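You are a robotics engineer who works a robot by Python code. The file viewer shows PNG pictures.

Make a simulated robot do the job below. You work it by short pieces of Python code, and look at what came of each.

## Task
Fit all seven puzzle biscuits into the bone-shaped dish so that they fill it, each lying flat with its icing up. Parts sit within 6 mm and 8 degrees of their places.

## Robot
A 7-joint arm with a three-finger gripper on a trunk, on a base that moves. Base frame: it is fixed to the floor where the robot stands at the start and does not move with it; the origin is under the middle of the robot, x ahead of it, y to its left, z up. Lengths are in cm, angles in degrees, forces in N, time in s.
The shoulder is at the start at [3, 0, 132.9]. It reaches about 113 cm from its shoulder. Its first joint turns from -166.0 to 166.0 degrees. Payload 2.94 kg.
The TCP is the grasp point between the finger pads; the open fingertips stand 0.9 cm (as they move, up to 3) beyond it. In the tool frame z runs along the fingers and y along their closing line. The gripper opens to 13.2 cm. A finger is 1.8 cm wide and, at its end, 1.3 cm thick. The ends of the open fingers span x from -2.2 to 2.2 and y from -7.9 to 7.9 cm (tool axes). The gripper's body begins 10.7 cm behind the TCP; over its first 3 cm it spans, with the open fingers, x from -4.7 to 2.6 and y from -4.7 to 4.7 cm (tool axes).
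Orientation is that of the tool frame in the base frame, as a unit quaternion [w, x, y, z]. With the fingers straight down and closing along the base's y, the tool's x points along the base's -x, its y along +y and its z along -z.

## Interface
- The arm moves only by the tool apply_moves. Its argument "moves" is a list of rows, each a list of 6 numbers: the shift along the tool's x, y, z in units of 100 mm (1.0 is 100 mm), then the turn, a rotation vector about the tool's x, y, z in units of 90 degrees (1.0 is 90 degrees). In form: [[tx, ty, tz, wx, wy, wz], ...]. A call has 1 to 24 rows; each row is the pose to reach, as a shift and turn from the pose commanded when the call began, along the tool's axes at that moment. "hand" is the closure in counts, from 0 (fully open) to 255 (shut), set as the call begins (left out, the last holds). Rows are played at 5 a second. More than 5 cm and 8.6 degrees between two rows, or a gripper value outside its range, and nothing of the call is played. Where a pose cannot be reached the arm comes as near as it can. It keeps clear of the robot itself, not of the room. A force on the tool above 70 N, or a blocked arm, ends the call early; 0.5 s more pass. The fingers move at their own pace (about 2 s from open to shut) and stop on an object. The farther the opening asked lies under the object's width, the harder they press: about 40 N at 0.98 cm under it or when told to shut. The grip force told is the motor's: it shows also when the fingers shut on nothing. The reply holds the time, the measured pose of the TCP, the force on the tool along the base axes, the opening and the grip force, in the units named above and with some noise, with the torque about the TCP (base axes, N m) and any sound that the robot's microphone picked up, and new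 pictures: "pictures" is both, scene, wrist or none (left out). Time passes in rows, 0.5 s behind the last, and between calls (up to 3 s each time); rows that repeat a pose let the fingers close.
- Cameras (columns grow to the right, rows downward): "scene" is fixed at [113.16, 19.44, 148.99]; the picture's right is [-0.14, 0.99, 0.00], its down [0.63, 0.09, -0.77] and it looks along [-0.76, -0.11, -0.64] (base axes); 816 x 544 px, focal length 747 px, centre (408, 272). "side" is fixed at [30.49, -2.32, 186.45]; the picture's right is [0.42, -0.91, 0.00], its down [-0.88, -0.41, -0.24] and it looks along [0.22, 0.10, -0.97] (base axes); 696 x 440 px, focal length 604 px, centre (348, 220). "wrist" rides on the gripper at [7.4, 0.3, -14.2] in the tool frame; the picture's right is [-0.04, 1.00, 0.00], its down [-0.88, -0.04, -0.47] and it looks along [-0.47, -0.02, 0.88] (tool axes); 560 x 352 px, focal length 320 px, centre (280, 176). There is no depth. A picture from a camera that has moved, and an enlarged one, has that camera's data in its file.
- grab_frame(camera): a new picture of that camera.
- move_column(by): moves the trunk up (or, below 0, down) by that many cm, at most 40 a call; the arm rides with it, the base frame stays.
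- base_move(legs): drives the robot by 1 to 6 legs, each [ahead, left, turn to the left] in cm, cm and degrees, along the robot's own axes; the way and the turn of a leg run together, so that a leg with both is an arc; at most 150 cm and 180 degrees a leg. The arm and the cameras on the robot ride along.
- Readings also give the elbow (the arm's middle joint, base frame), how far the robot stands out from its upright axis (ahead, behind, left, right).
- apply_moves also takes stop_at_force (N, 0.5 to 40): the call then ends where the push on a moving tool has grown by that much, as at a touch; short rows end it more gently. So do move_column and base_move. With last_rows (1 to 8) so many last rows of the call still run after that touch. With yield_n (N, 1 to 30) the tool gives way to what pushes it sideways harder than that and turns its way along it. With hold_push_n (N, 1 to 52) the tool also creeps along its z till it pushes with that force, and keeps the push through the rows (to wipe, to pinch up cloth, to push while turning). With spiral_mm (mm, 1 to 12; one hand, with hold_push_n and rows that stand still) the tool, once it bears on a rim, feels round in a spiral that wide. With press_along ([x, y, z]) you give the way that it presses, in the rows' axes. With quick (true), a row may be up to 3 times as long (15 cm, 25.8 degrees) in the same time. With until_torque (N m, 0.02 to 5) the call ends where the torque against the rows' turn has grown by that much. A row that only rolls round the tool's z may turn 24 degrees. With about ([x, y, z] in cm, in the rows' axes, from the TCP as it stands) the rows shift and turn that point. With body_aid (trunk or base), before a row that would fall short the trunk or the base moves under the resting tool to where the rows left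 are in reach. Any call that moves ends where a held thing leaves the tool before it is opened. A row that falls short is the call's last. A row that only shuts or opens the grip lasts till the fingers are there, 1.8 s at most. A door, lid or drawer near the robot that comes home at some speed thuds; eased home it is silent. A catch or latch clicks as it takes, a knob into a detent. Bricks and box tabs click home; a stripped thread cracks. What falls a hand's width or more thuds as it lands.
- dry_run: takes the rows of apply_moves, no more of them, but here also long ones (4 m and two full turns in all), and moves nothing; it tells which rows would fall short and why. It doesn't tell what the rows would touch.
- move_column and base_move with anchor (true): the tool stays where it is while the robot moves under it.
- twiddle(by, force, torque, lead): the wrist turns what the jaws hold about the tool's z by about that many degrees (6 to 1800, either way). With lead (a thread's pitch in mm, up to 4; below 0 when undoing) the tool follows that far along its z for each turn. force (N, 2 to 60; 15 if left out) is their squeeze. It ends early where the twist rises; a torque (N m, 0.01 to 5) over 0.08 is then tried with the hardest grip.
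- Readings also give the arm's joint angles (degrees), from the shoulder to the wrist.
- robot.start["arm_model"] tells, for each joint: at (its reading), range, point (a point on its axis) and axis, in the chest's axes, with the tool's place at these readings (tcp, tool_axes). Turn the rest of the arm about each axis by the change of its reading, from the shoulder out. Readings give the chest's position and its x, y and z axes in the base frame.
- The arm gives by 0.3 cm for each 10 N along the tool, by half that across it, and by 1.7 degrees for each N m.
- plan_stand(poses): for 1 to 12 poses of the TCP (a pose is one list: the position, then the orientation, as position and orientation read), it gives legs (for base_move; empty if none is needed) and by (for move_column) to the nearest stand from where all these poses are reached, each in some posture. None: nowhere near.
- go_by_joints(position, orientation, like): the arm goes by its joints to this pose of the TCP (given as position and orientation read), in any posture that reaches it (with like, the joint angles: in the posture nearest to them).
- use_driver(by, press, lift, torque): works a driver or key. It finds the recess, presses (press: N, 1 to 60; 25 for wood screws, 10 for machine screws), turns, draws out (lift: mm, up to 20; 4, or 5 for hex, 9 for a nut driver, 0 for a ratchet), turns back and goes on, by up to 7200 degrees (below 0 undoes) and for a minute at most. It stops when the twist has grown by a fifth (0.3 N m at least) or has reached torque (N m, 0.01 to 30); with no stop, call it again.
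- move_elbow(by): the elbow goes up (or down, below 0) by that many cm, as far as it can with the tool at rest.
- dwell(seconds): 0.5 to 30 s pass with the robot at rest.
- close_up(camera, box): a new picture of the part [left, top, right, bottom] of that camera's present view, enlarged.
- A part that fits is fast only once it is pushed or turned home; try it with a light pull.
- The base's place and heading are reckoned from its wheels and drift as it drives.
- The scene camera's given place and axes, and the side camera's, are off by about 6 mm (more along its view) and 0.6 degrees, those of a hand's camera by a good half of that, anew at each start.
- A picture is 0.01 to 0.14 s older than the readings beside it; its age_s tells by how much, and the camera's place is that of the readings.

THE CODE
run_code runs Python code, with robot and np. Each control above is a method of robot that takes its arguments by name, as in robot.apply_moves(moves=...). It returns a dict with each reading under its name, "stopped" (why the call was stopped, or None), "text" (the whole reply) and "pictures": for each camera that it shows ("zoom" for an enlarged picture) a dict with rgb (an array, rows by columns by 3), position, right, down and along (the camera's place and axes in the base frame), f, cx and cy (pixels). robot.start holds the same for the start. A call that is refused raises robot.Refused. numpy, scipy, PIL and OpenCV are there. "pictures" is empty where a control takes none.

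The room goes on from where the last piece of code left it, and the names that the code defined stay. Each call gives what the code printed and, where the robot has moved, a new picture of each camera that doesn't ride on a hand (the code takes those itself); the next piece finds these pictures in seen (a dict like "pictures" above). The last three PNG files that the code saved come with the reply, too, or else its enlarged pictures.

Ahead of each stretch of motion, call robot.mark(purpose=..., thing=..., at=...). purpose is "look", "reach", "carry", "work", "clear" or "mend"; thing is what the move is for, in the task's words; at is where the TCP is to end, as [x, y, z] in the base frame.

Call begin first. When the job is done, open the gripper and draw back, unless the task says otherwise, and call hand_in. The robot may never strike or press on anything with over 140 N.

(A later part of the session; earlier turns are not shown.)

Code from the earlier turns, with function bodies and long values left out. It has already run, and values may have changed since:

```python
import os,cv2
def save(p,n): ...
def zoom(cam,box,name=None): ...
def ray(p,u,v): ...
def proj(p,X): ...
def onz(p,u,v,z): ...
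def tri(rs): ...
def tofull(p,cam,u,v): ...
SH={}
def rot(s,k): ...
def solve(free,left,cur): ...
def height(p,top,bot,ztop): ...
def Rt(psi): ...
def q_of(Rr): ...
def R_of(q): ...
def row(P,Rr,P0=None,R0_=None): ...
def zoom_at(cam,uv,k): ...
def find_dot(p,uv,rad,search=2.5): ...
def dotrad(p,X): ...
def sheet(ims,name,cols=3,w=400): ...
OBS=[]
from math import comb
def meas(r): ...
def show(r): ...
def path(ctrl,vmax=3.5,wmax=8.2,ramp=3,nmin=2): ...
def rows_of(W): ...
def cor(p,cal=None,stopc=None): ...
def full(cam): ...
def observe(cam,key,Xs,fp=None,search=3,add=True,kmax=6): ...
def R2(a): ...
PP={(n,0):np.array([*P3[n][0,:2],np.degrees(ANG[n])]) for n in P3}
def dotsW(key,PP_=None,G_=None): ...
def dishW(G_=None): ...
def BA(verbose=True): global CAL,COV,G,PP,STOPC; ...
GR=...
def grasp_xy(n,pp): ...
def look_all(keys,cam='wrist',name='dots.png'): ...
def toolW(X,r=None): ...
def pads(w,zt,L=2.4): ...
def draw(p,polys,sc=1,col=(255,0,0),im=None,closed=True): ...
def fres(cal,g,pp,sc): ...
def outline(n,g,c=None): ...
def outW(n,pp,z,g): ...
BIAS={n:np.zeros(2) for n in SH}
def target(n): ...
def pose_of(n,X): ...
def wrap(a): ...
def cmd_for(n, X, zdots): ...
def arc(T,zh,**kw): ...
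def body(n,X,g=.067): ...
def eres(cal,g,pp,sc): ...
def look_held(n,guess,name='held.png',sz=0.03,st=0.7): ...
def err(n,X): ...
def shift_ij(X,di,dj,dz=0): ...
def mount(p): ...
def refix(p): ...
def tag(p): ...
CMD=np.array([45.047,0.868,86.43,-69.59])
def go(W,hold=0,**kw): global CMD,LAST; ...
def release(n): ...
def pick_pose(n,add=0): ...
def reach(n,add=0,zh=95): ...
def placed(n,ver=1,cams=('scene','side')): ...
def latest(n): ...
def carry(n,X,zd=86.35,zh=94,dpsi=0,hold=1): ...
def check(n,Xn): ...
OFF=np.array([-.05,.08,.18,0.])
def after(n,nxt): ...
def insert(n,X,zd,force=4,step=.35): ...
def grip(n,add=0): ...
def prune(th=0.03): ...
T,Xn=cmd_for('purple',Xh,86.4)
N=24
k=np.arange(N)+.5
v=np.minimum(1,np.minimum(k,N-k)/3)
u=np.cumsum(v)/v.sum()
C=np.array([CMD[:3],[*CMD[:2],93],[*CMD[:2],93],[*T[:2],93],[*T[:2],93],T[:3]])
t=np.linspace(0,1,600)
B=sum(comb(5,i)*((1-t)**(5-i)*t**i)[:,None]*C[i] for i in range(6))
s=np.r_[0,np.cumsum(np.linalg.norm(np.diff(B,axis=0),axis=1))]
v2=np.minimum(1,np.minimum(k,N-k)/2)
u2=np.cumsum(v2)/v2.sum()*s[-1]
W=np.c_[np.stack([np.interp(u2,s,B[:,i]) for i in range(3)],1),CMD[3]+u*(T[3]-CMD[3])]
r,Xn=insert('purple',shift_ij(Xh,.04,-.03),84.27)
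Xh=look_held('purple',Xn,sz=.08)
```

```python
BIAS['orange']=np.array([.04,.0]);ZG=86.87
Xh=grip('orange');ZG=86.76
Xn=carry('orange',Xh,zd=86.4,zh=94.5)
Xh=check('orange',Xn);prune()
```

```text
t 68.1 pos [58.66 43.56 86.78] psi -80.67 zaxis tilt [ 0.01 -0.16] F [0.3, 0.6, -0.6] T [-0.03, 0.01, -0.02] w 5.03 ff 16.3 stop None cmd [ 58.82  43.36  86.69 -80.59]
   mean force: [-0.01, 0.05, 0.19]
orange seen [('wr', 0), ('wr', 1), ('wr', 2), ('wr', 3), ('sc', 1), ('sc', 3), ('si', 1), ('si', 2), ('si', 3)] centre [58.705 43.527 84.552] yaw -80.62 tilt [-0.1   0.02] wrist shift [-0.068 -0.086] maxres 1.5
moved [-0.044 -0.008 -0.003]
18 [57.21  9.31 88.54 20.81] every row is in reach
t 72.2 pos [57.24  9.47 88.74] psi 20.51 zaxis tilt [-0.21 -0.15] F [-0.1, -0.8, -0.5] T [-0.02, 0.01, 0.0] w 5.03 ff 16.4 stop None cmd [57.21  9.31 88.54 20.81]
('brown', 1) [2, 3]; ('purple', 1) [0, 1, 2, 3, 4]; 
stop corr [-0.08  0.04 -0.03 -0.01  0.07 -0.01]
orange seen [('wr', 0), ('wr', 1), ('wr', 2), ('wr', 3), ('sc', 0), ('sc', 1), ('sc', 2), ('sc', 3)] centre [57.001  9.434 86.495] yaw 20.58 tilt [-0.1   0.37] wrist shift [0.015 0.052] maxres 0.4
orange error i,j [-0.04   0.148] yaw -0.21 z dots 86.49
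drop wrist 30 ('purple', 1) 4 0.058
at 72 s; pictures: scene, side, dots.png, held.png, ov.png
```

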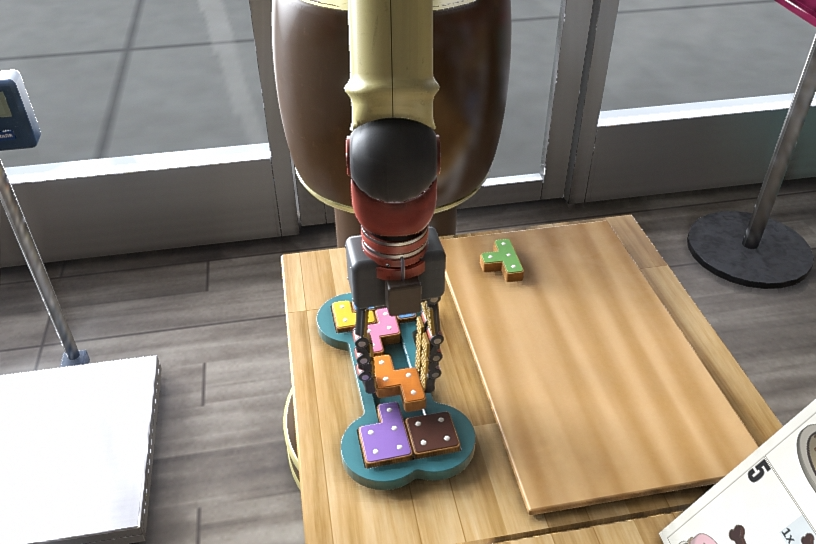

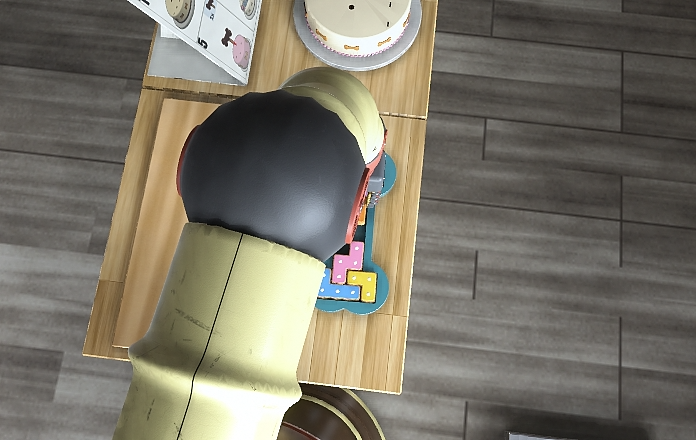

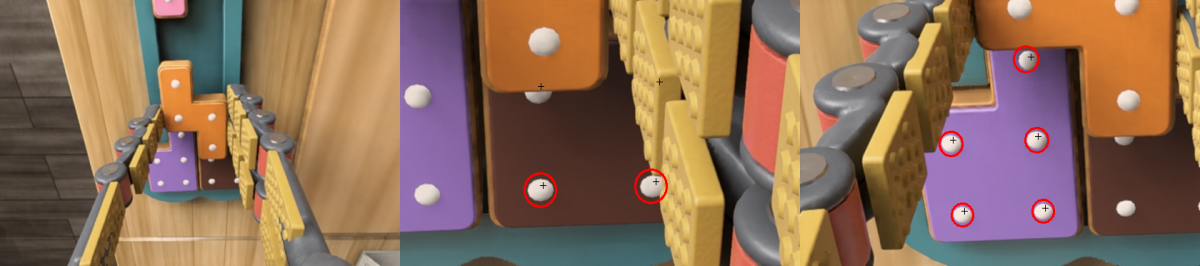

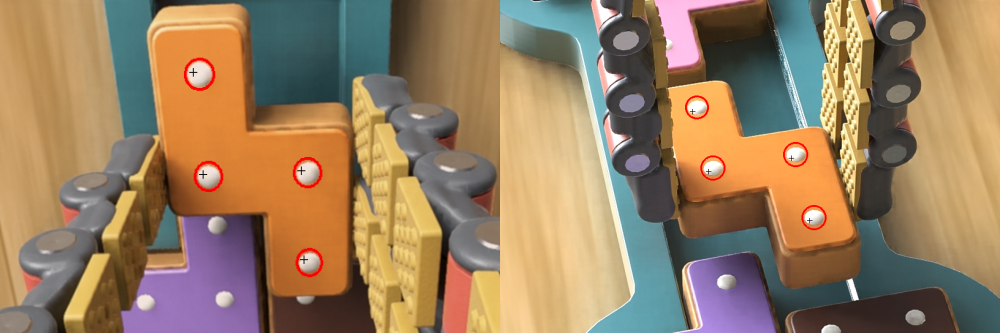

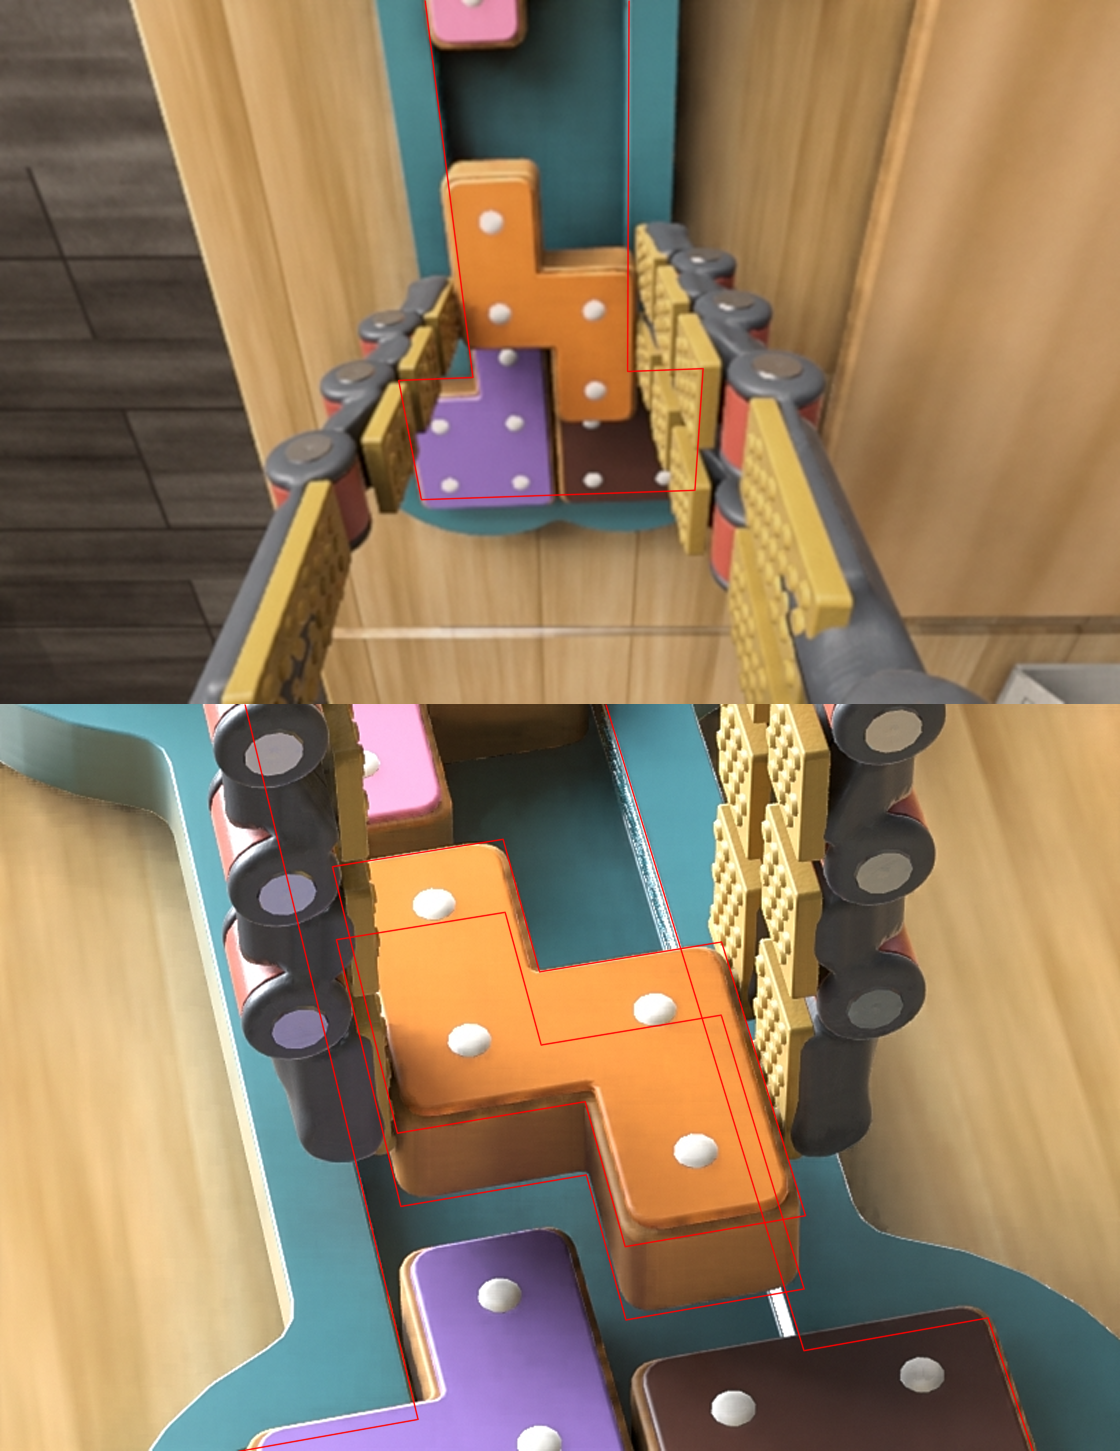

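```python
BA(0);Xh=look_held('orange',Xh,sz=.3);err('orange',Xh)
for m in('brown','purple','pink'): err(m,dotsW((m,1)))
r,Xn=insert('orange',shift_ij(Xh,.03,-.005),84.27)
look_all([('brown',1),('purple',1),('pink',1)]);BA(0)
Xh=look_held('orange',Xn,sz=.2);err('orange',Xh)
assert Xh[:,2].max()<84.6
release('orange');r=reach('green',zh=94)
after('orange','green');prune()
```

```text
orange seen [('wr', 0), ('wr', 1), ('wr', 2), ('wr', 3), ('sc', 0), ('sc', 1), ('sc', 2), ('sc', 3)] centre [57.032  9.44  86.53 ] yaw 20.58 tilt [-0.15  0.3 ] wrist shift [0.006 0.   ] maxres 0.4
orange error i,j [-0.01   0.142] yaw -0.2 z dots 86.53
brown error i,j [0.01  0.016] yaw -0.1 z dots 84.26
purple error i,j [0.012 0.011] yaw 0.35 z dots 84.26
pink error i,j [ 0.015 -0.011] yaw -0.43 z dots 84.26
t 74.6 pos [57.15  9.31 86.58] psi 20.98 zaxis tilt [-0.3  -0.29] F [-1.0, -0.4, -0.1] T [0.03, 0.03, -0.01] w 5.03 ff 16.3 stop stopped in row 9: the force on the tool changed by as much as was asked; the commanded pose now lies on the row's line, as far along as the tool got cmd [57.24  9.18 86.4  21.01]
('brown', 1) [0, 2, 3]; ('purple', 1) [0, 1, 2, 3, 4]; 
orange seen [('wr', 0), ('wr', 1), ('wr', 2), ('wr', 3), ('sc', 0), ('sc', 1), ('sc', 2), ('sc', 3)] centre [57.089  9.241 84.4  ] yaw 21.06 tilt [-0.2   0.24] wrist shift [ 0.008 -0.008] maxres 0.6
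orange error i,j [-0.026 -0.066] yaw 0.28 z dots 84.4
t 75.8 pos [57.16  9.28 86.6 ] psi 20.98 zaxis tilt [ 0.13 -0.09] F [0.3, 0.6, 0.2] T [-0.06, -0.04, -0.01] w 6.79 ff 0.1 stop None cmd [57.24  9.18 86.4  21.01]
   mean force: [0.04, -0.13, -0.17]
14 [30.93 19.66 86.58 17.56] every row is in reach
t 79.3 pos [30.94 19.71 86.74] psi 17.36 zaxis tilt [0.11 0.02] F [0.1, 0.0, -0.2] T [0.02, -0.02, -0.03] w 6.79 ff 0.0 stop None cmd [30.93 19.66 86.58 17.56]
orange scene [0, 1, 2, 3]
orange side [0, 1, 2, 3]
('green', 0) [0, 1, 2, 3]; ('pink', 1) [0, 1, 2]; ('blue', 1) [0, 1, 2]; 
rms cm {('scene', None, False): 0.003, ('side', None, False): 0.002, ('wrist', 1, False): 0.002, ('wrist', 2, False): 0.001, ('wrist', 8, False): 0.003, ('wrist', 10, False): 0.003, ('wrist', 11, False): 0.002, ('wrist', 13, False): 0.003, ('wrist', 15, False): 0.002, ('wrist', 18, False): 0.005, ('wrist', 20, False): 0.002, ('wrist', 23, False): 0.002, ('wrist', 25, False): 0.005, ('wrist', 26, False): 0.005, ('wrist', 28, False): 0.003, ('wrist', 30, False): 0.008, ('wrist', 31, False): 0.031, ('wrist', 33, False): 0.003, ('wrist', 1, True): 0.02, ('scene', None, True): 0.016, ('wrist', 5, True): 0.008}
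scene [-0.26 -0.03 -0.42 -0.   -0.42  0.01] +- [0.07 0.05 0.07 0.03 0.04 0.03]
side [-0.17  0.12 -0.29  0.45  0.   -0.67] +- [0.14 0.13 0.08 0.07 0.08 0.04]
wrist [ 0.34 -0.2   0.21  0.23  0.   -0.15] +- [0.02 0.02 0.03 0.05 0.05 0.05]
{'c': np.float64(2.597), 'zb': np.float64(84.549), 'zd': np.float64(84.247), 'dish': array([53.415,  7.914, 20.8  , 83.413,  0.084])} +- {'c': np.float64(0.002), 'zb': np.float64(0.031), 'zd': np.float64(0.031), 'dish': array([0.018, 0.015, 0.051, 0.033, 0.004])}
orange error i,j [-0.03  -0.084] yaw 0.16 z dots 84.25
[-0.    0.04  0.03  0.01 -0.01 -0.13] [30.88288788 19.73227839 86.76       17.57456085]
drop wrist 31 ('brown', 1) 2 0.119
at 79 s; pictures: scene, side, held.png, placed.png, dots.png
```

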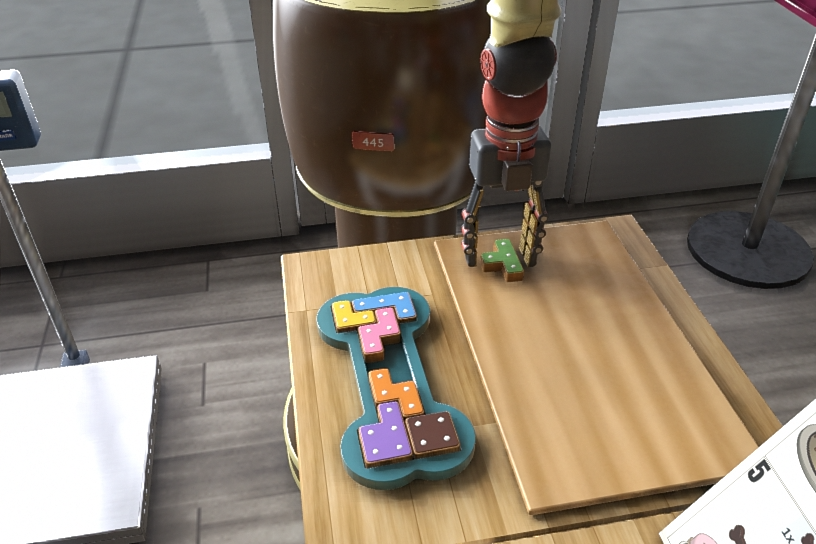

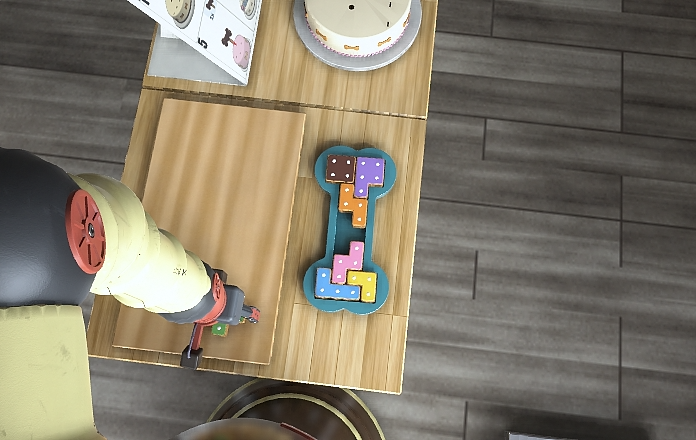

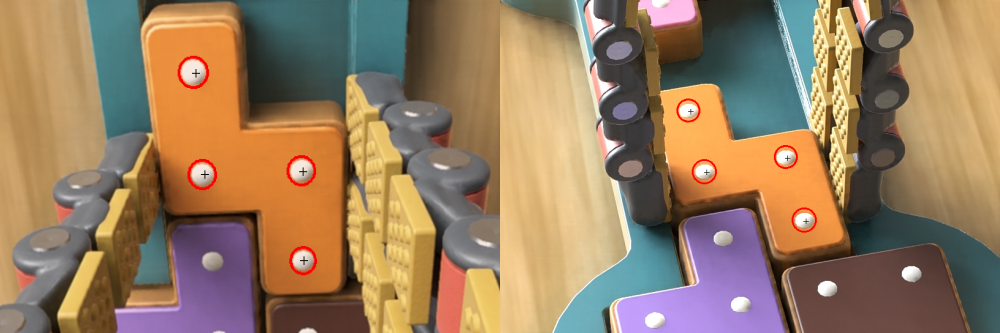

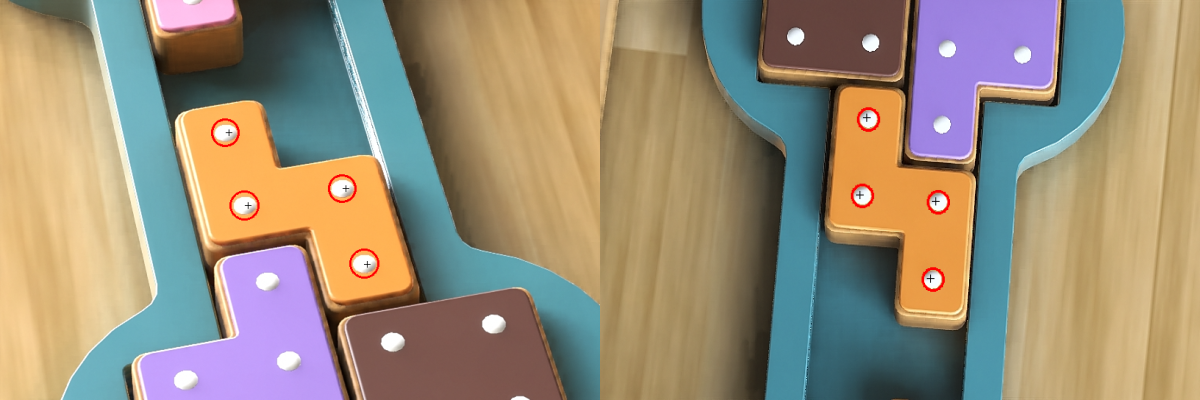

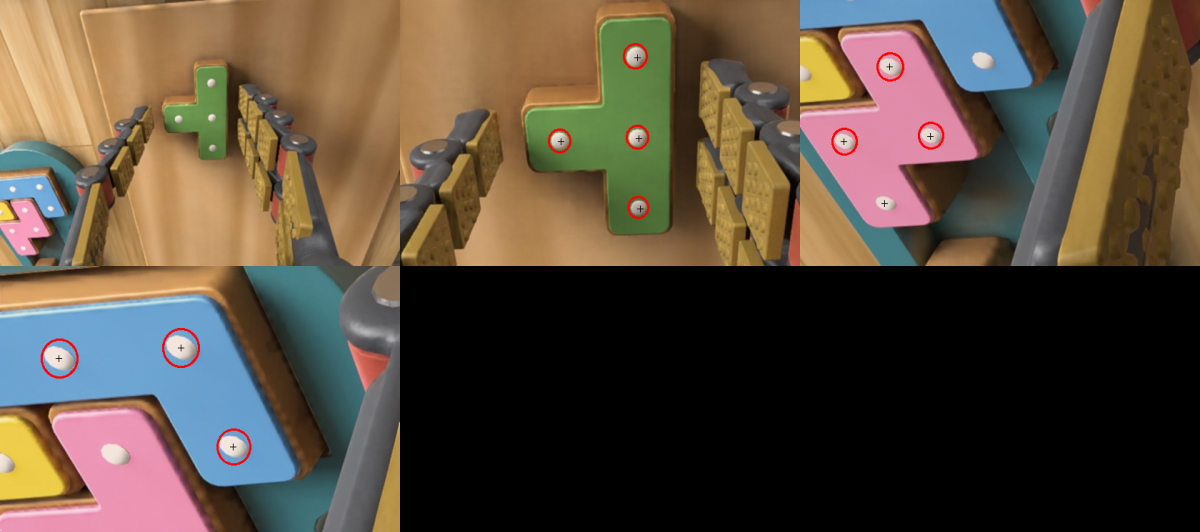

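```python
BIAS['green']=np.array([.02,-.005])
Xh=grip('green')
Xn=carry('green',Xh,zd=86.35,zh=94.5)
Xh=check('green',Xn);prune();BA(0);Xh=look_held('green',Xh,sz=.3);err('green',Xh)
```

```text
t 80.6 pos [30.98 19.7  86.79] psi 17.36 zaxis tilt [ 0.02 -0.11] F [0.4, 0.5, 0.5] T [0.01, 0.02, -0.01] w 5.05 ff 15.8 stop None cmd [30.93 19.66 86.58 17.56]
   mean force: [-0.15, -0.2, 0.05]
green seen [('wr', 0), ('wr', 1), ('wr', 2), ('wr', 3), ('sc', 0), ('sc', 1), ('sc', 2), ('sc', 3), ('si', 0)] centre [30.68  20.31  84.539] yaw 17.46 tilt [ 0.16 -0.03] wrist shift [-0.043 -0.   ] maxres 2.5
moved [-0.007 -0.041 -0.01 ]
13 [52.28  7.43 88.39 20.9 ] every row is in reach
t 83.6 pos [52.18  7.4  88.58] psi 20.98 zaxis tilt [-0.02  0.11] F [0.7, 0.4, -0.1] T [0.0, -0.01, 0.02] w 5.05 ff 15.4 stop None cmd [52.28  7.43 88.39 20.9 ]
('brown', 1) [0, 1, 2, 3]; ('purple', 1) [0, 1, 2, 3, 4]; ('pink', 1) [1, 2, 3]; ('orange', 1) [0, 1, 2, 3]; 
stop corr [ 0.04  0.12 -0.03  0.01  0.   -0.06]
green seen [('wr', 0), ('wr', 1), ('wr', 2), ('wr', 3), ('sc', 0), ('sc', 1), ('sc', 2), ('sc', 3)] centre [51.925  8.083 86.306] yaw 21.13 tilt [0.2  0.03] wrist shift [ 0.011 -0.027] maxres 0.4
green error i,j [-0.047  0.047] yaw 0.35 z dots 86.31
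green seen [('wr', 0), ('wr', 1), ('wr', 2), ('wr', 3), ('sc', 0), ('sc', 1), ('sc', 2), ('sc', 3)] centre [51.905  8.079 86.284] yaw 21.15 tilt [0.2  0.05] wrist shift [0.006 0.001] maxres 0.8
green error i,j [-0.068  0.05 ] yaw 0.36 z dots 86.28
at 84 s; pictures: scene, side, dots.png, ov.png, held.png
```

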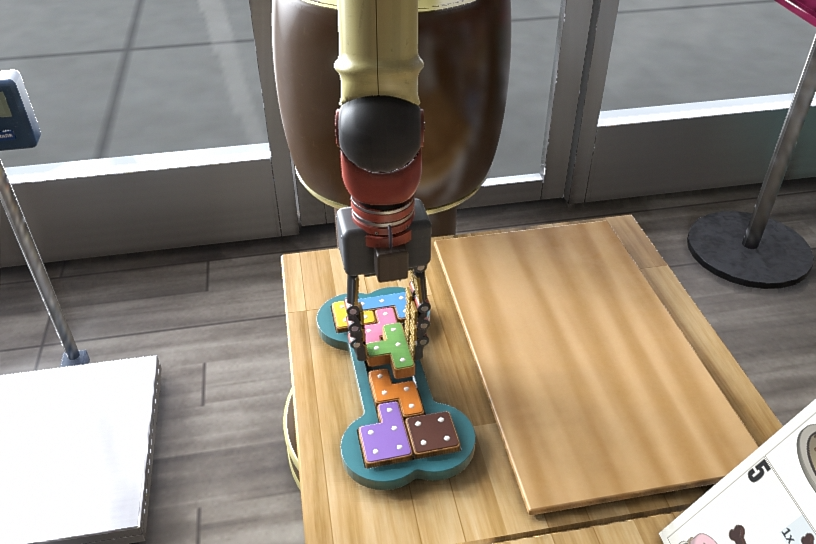

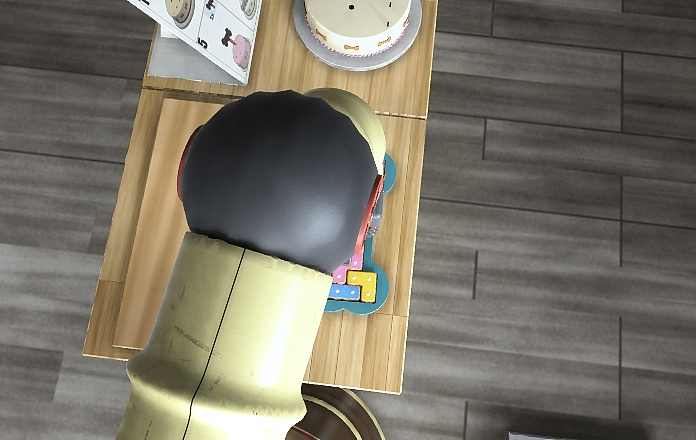

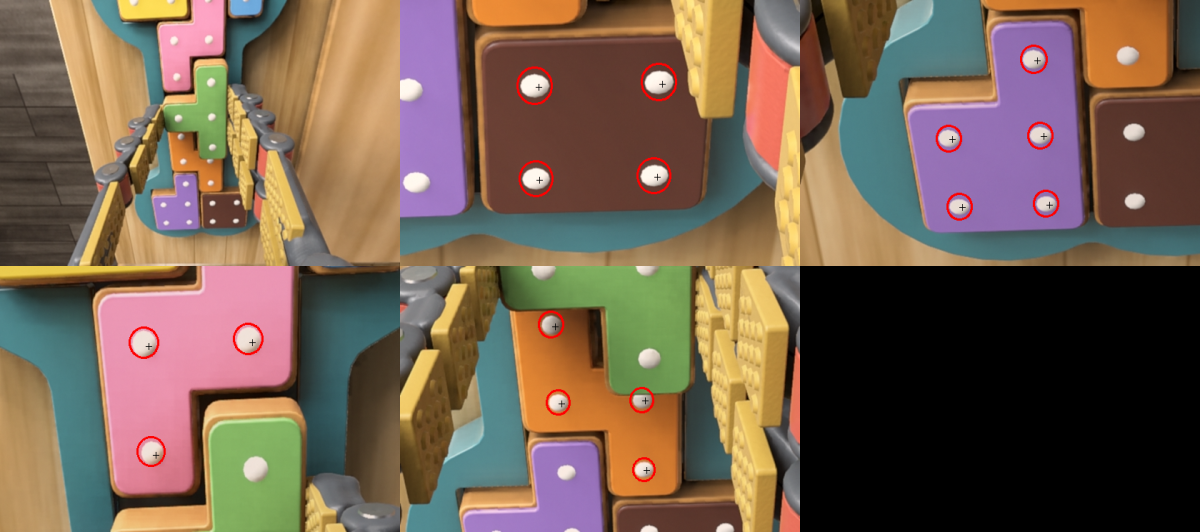

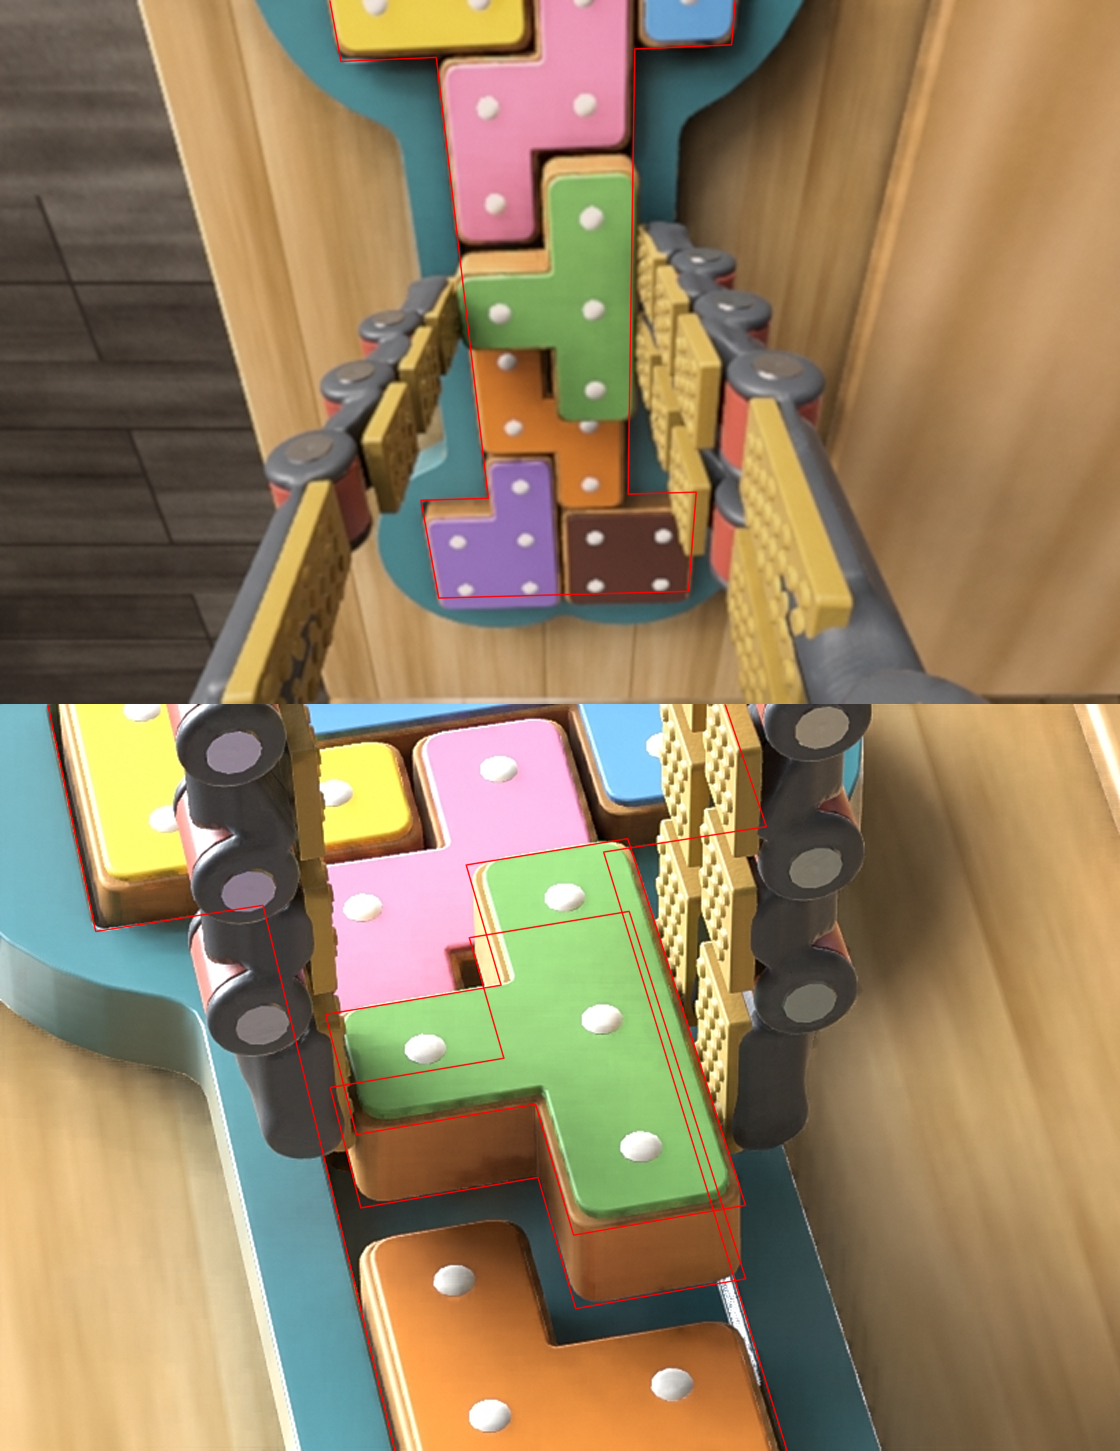

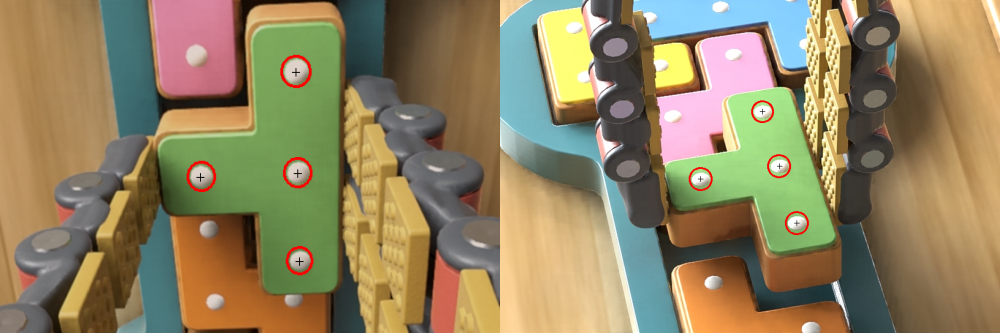

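```python
r,Xn=insert('green',shift_ij(Xh,.025,-.02),84.27)
Xh=look_held('green',Xn,sz=.2);err('green',Xh)
assert Xh[:,2].max()<84.6
release('green')
robot.mark(purpose='clear',thing='green biscuit',at=[49,-14,104])
r=go(path([[*CMD[:2],97,CMD[3]],[*CMD[:2],102,CMD[3]],[49,-14,104,10]]))
ims=[]
for n in SH:
    PP[n,9]=target(n);X=look_held(n,dotsW((n,9)),name='tmp.png',sz=1,st=10);b=BIAS[n];BIAS[n]=np.zeros(2);err(n,X);BIAS[n]=b;del PP[n,9]
os.remove('tmp.png')
p=zoom_at('scene',(395,385),2.4);save(p,'f1.png')
p=zoom_at('side',(350,230),2.3);save(draw(p,[dishW()],1.6),'f2.png')
```

```text
t 85.4 pos [52.33  7.53 86.63] psi 20.39 zaxis tilt [-0.11 -0.02] F [-0.7, -0.3, 0.3] T [0.02, 0.0, 0.02] w 5.05 ff 15.7 stop None cmd [52.32  7.41 86.38 20.54]
green seen [('wr', 0), ('wr', 1), ('wr', 2), ('wr', 3), ('sc', 0), ('sc', 1), ('sc', 2), ('sc', 3)] centre [52.     8.073 84.399] yaw 20.64 tilt [0.12 0.18] wrist shift [0.016 0.01 ] maxres 0.8
green error i,j [0.019 0.011] yaw -0.15 z dots 84.4
t 86.6 pos [52.37  7.57 86.61] psi 20.39 zaxis tilt [-0.23 -0.04] F [0.0, -1.0, 0.4] T [-0.01, 0.01, 0.0] w 6.81 ff 0.0 stop None cmd [52.32  7.41 86.38 20.54]
   mean force: [-0.05, 0.03, -0.13]
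t 90.2 pos [ 49.01 -13.94 104.18] psi 10.21 zaxis tilt [0.11 0.01] F [0.2, -0.4, 0.3] T [-0.01, 0.01, 0.02] w 6.81 ff 0.1 stop None cmd [ 49. -14. 104.  10.]
green seen [('wr', 0), ('wr', 1), ('wr', 2), ('wr', 3), ('sc', 0), ('sc', 1), ('sc', 2), ('sc', 3), ('si', 0), ('si', 1), ('si', 2), ('si', 3)] centre [51.959  8.136 84.25 ] yaw 20.47 tilt [ 0.01 -0.02] wrist shift [ 0.005 -0.035] maxres 0.4
green error i,j [0.023 0.079] yaw -0.32 z dots 84.25
brown seen [('wr', 0), ('wr', 1), ('wr', 2), ('wr', 3), ('sc', 0), ('sc', 1), ('sc', 2), ('sc', 3), ('si', 0), ('si', 1), ('si', 2), ('si', 3)] centre [62.201 14.085 84.255] yaw 110.68 tilt [-0.01 -0.04] wrist shift [ 0.015 -0.035] maxres 0.3
brown error i,j [0.024 0.058] yaw -0.11 z dots 84.25
yellow seen [('wr', 0), ('wr', 1), ('wr', 2), ('sc', 0), ('sc', 1), ('sc', 2), ('si', 0), ('si', 1), ('si', 2)] centre [45.199  1.538 84.248] yaw -68.99 tilt [ 0.04 -0.04] wrist shift [-0.007 -0.033] maxres 0.4
yellow error i,j [ 0.018 -0.011] yaw 0.22 z dots 84.25
purple seen [('wr', 0), ('wr', 2), ('wr', 4), ('sc', 0), ('sc', 1), ('sc', 2), ('sc', 3), ('sc', 4), ('si', 0), ('si', 1), ('si', 2), ('si', 3), ('si', 4)] centre [63.254  9.157 84.25 ] yaw -68.88 tilt [ 0.   -0.03] wrist shift [ 0.01 -0.03] maxres 0.6
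purple error i,j [0.038 0.012] yaw 0.33 z dots 84.25
pink seen [('wr', 0), ('wr', 1), ('wr', 2), ('wr', 3), ('sc', 0), ('sc', 1), ('sc', 2), ('sc', 3), ('si', 0), ('si', 1), ('si', 2), ('si', 3)] centre [47.373  5.594 84.252] yaw 20.32 tilt [0.01 0.01] wrist shift [-0.001 -0.039] maxres 0.7
pink error i,j [ 0.027 -0.021] yaw -0.47 z dots 84.25
blue seen [('wr', 0), ('wr', 1), ('wr', 2), ('wr', 3), ('sc', 0), ('sc', 1), ('sc', 2), ('sc', 3), ('si', 0), ('si', 1), ('si', 2), ('si', 3)] centre [42.47   5.873 84.248] yaw -159.02 tilt [0.07 0.  ] wrist shift [ 0.002 -0.039] maxres 0.5
blue error i,j [0.087 0.033] yaw 0.2 z dots 84.25
orange seen [('wr', 0), ('wr', 1), ('wr', 2), ('wr', 3), ('sc', 0), ('sc', 1), ('sc', 2), ('sc', 3), ('si', 0), ('si', 1), ('si', 2), ('si', 3)] centre [57.09   9.215 84.25 ] yaw 20.96 tilt [ 0.09 -0.02] wrist shift [ 0.009 -0.032] maxres 0.3
orange error i,j [ 0.01  -0.084] yaw 0.17 z dots 84.25
at 90 s; pictures: scene, side, held.png, f1.png, f2.png
```

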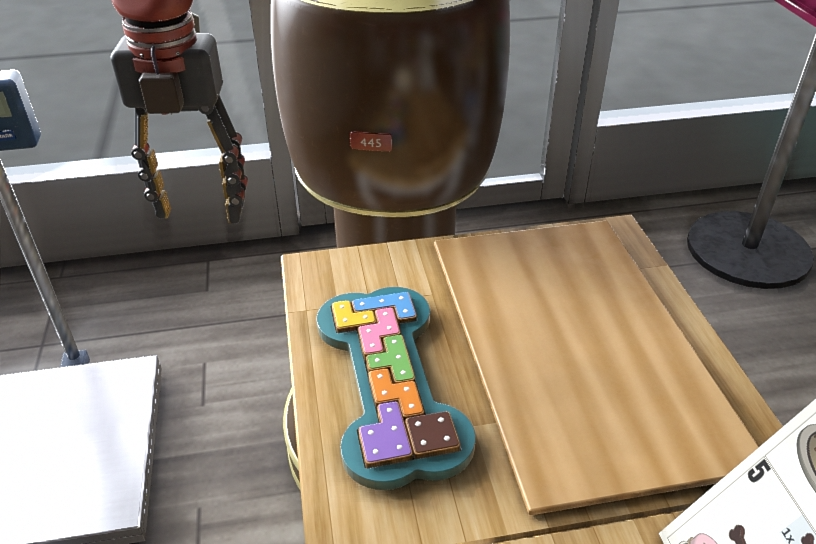

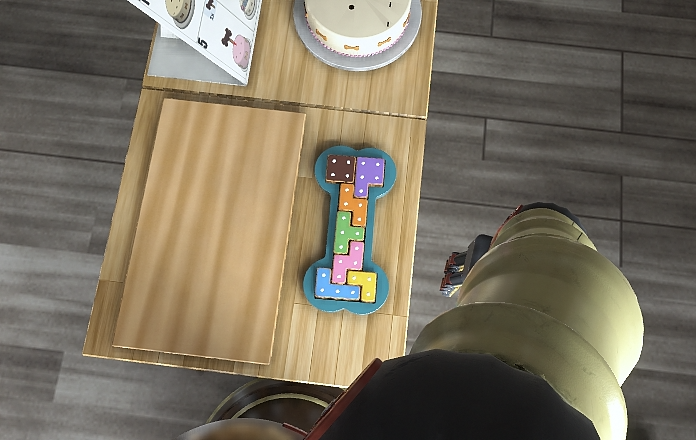

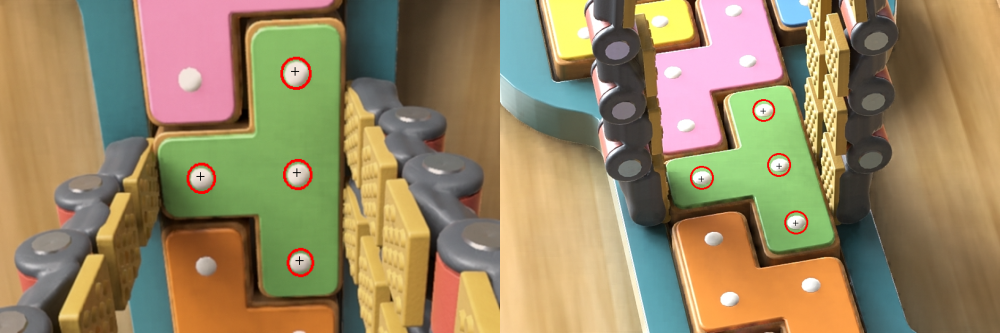

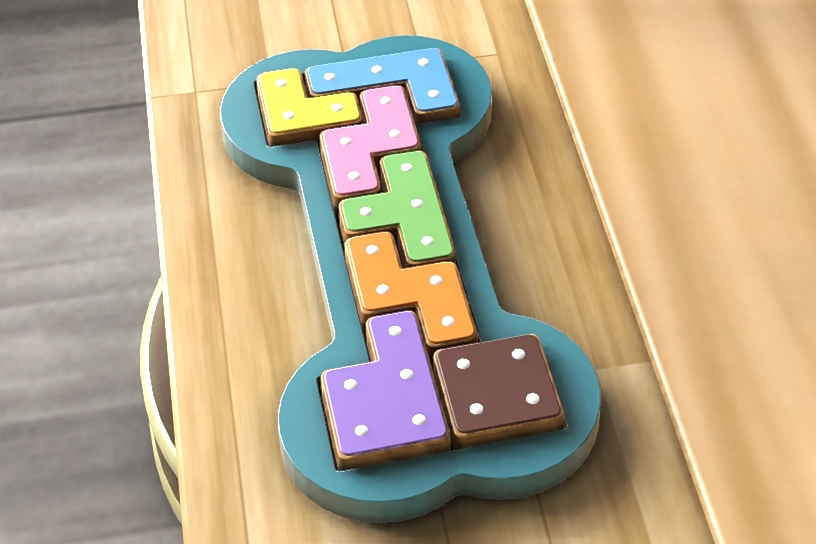

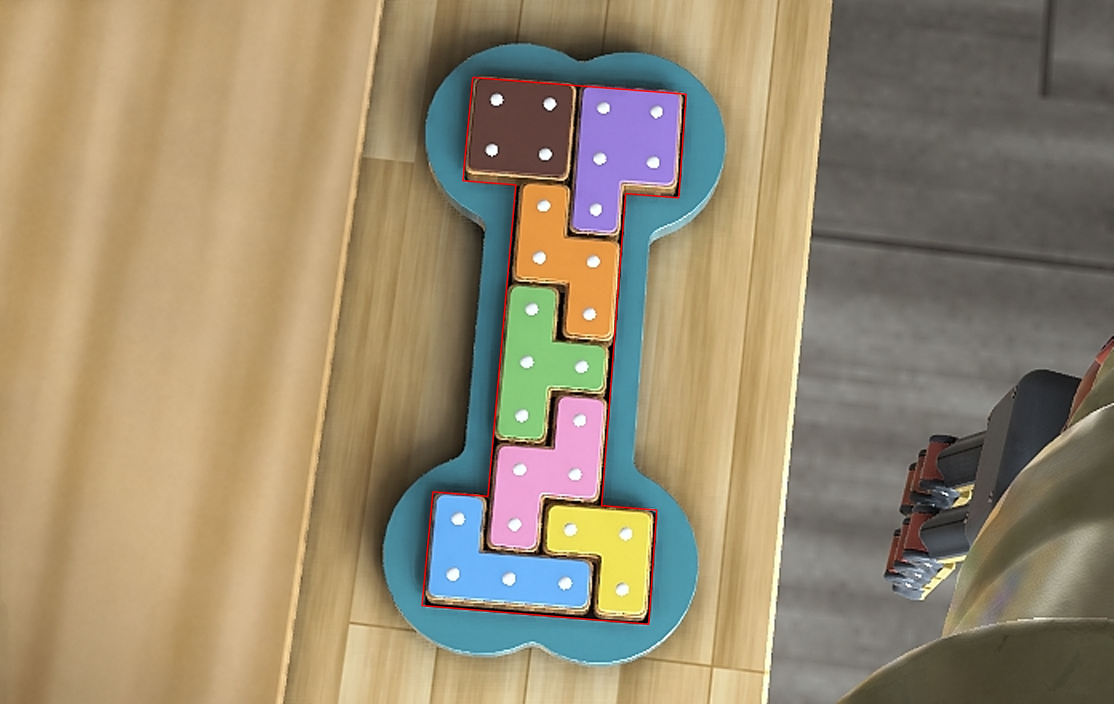

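Request:
hand_in()

```text
Handed in.
```

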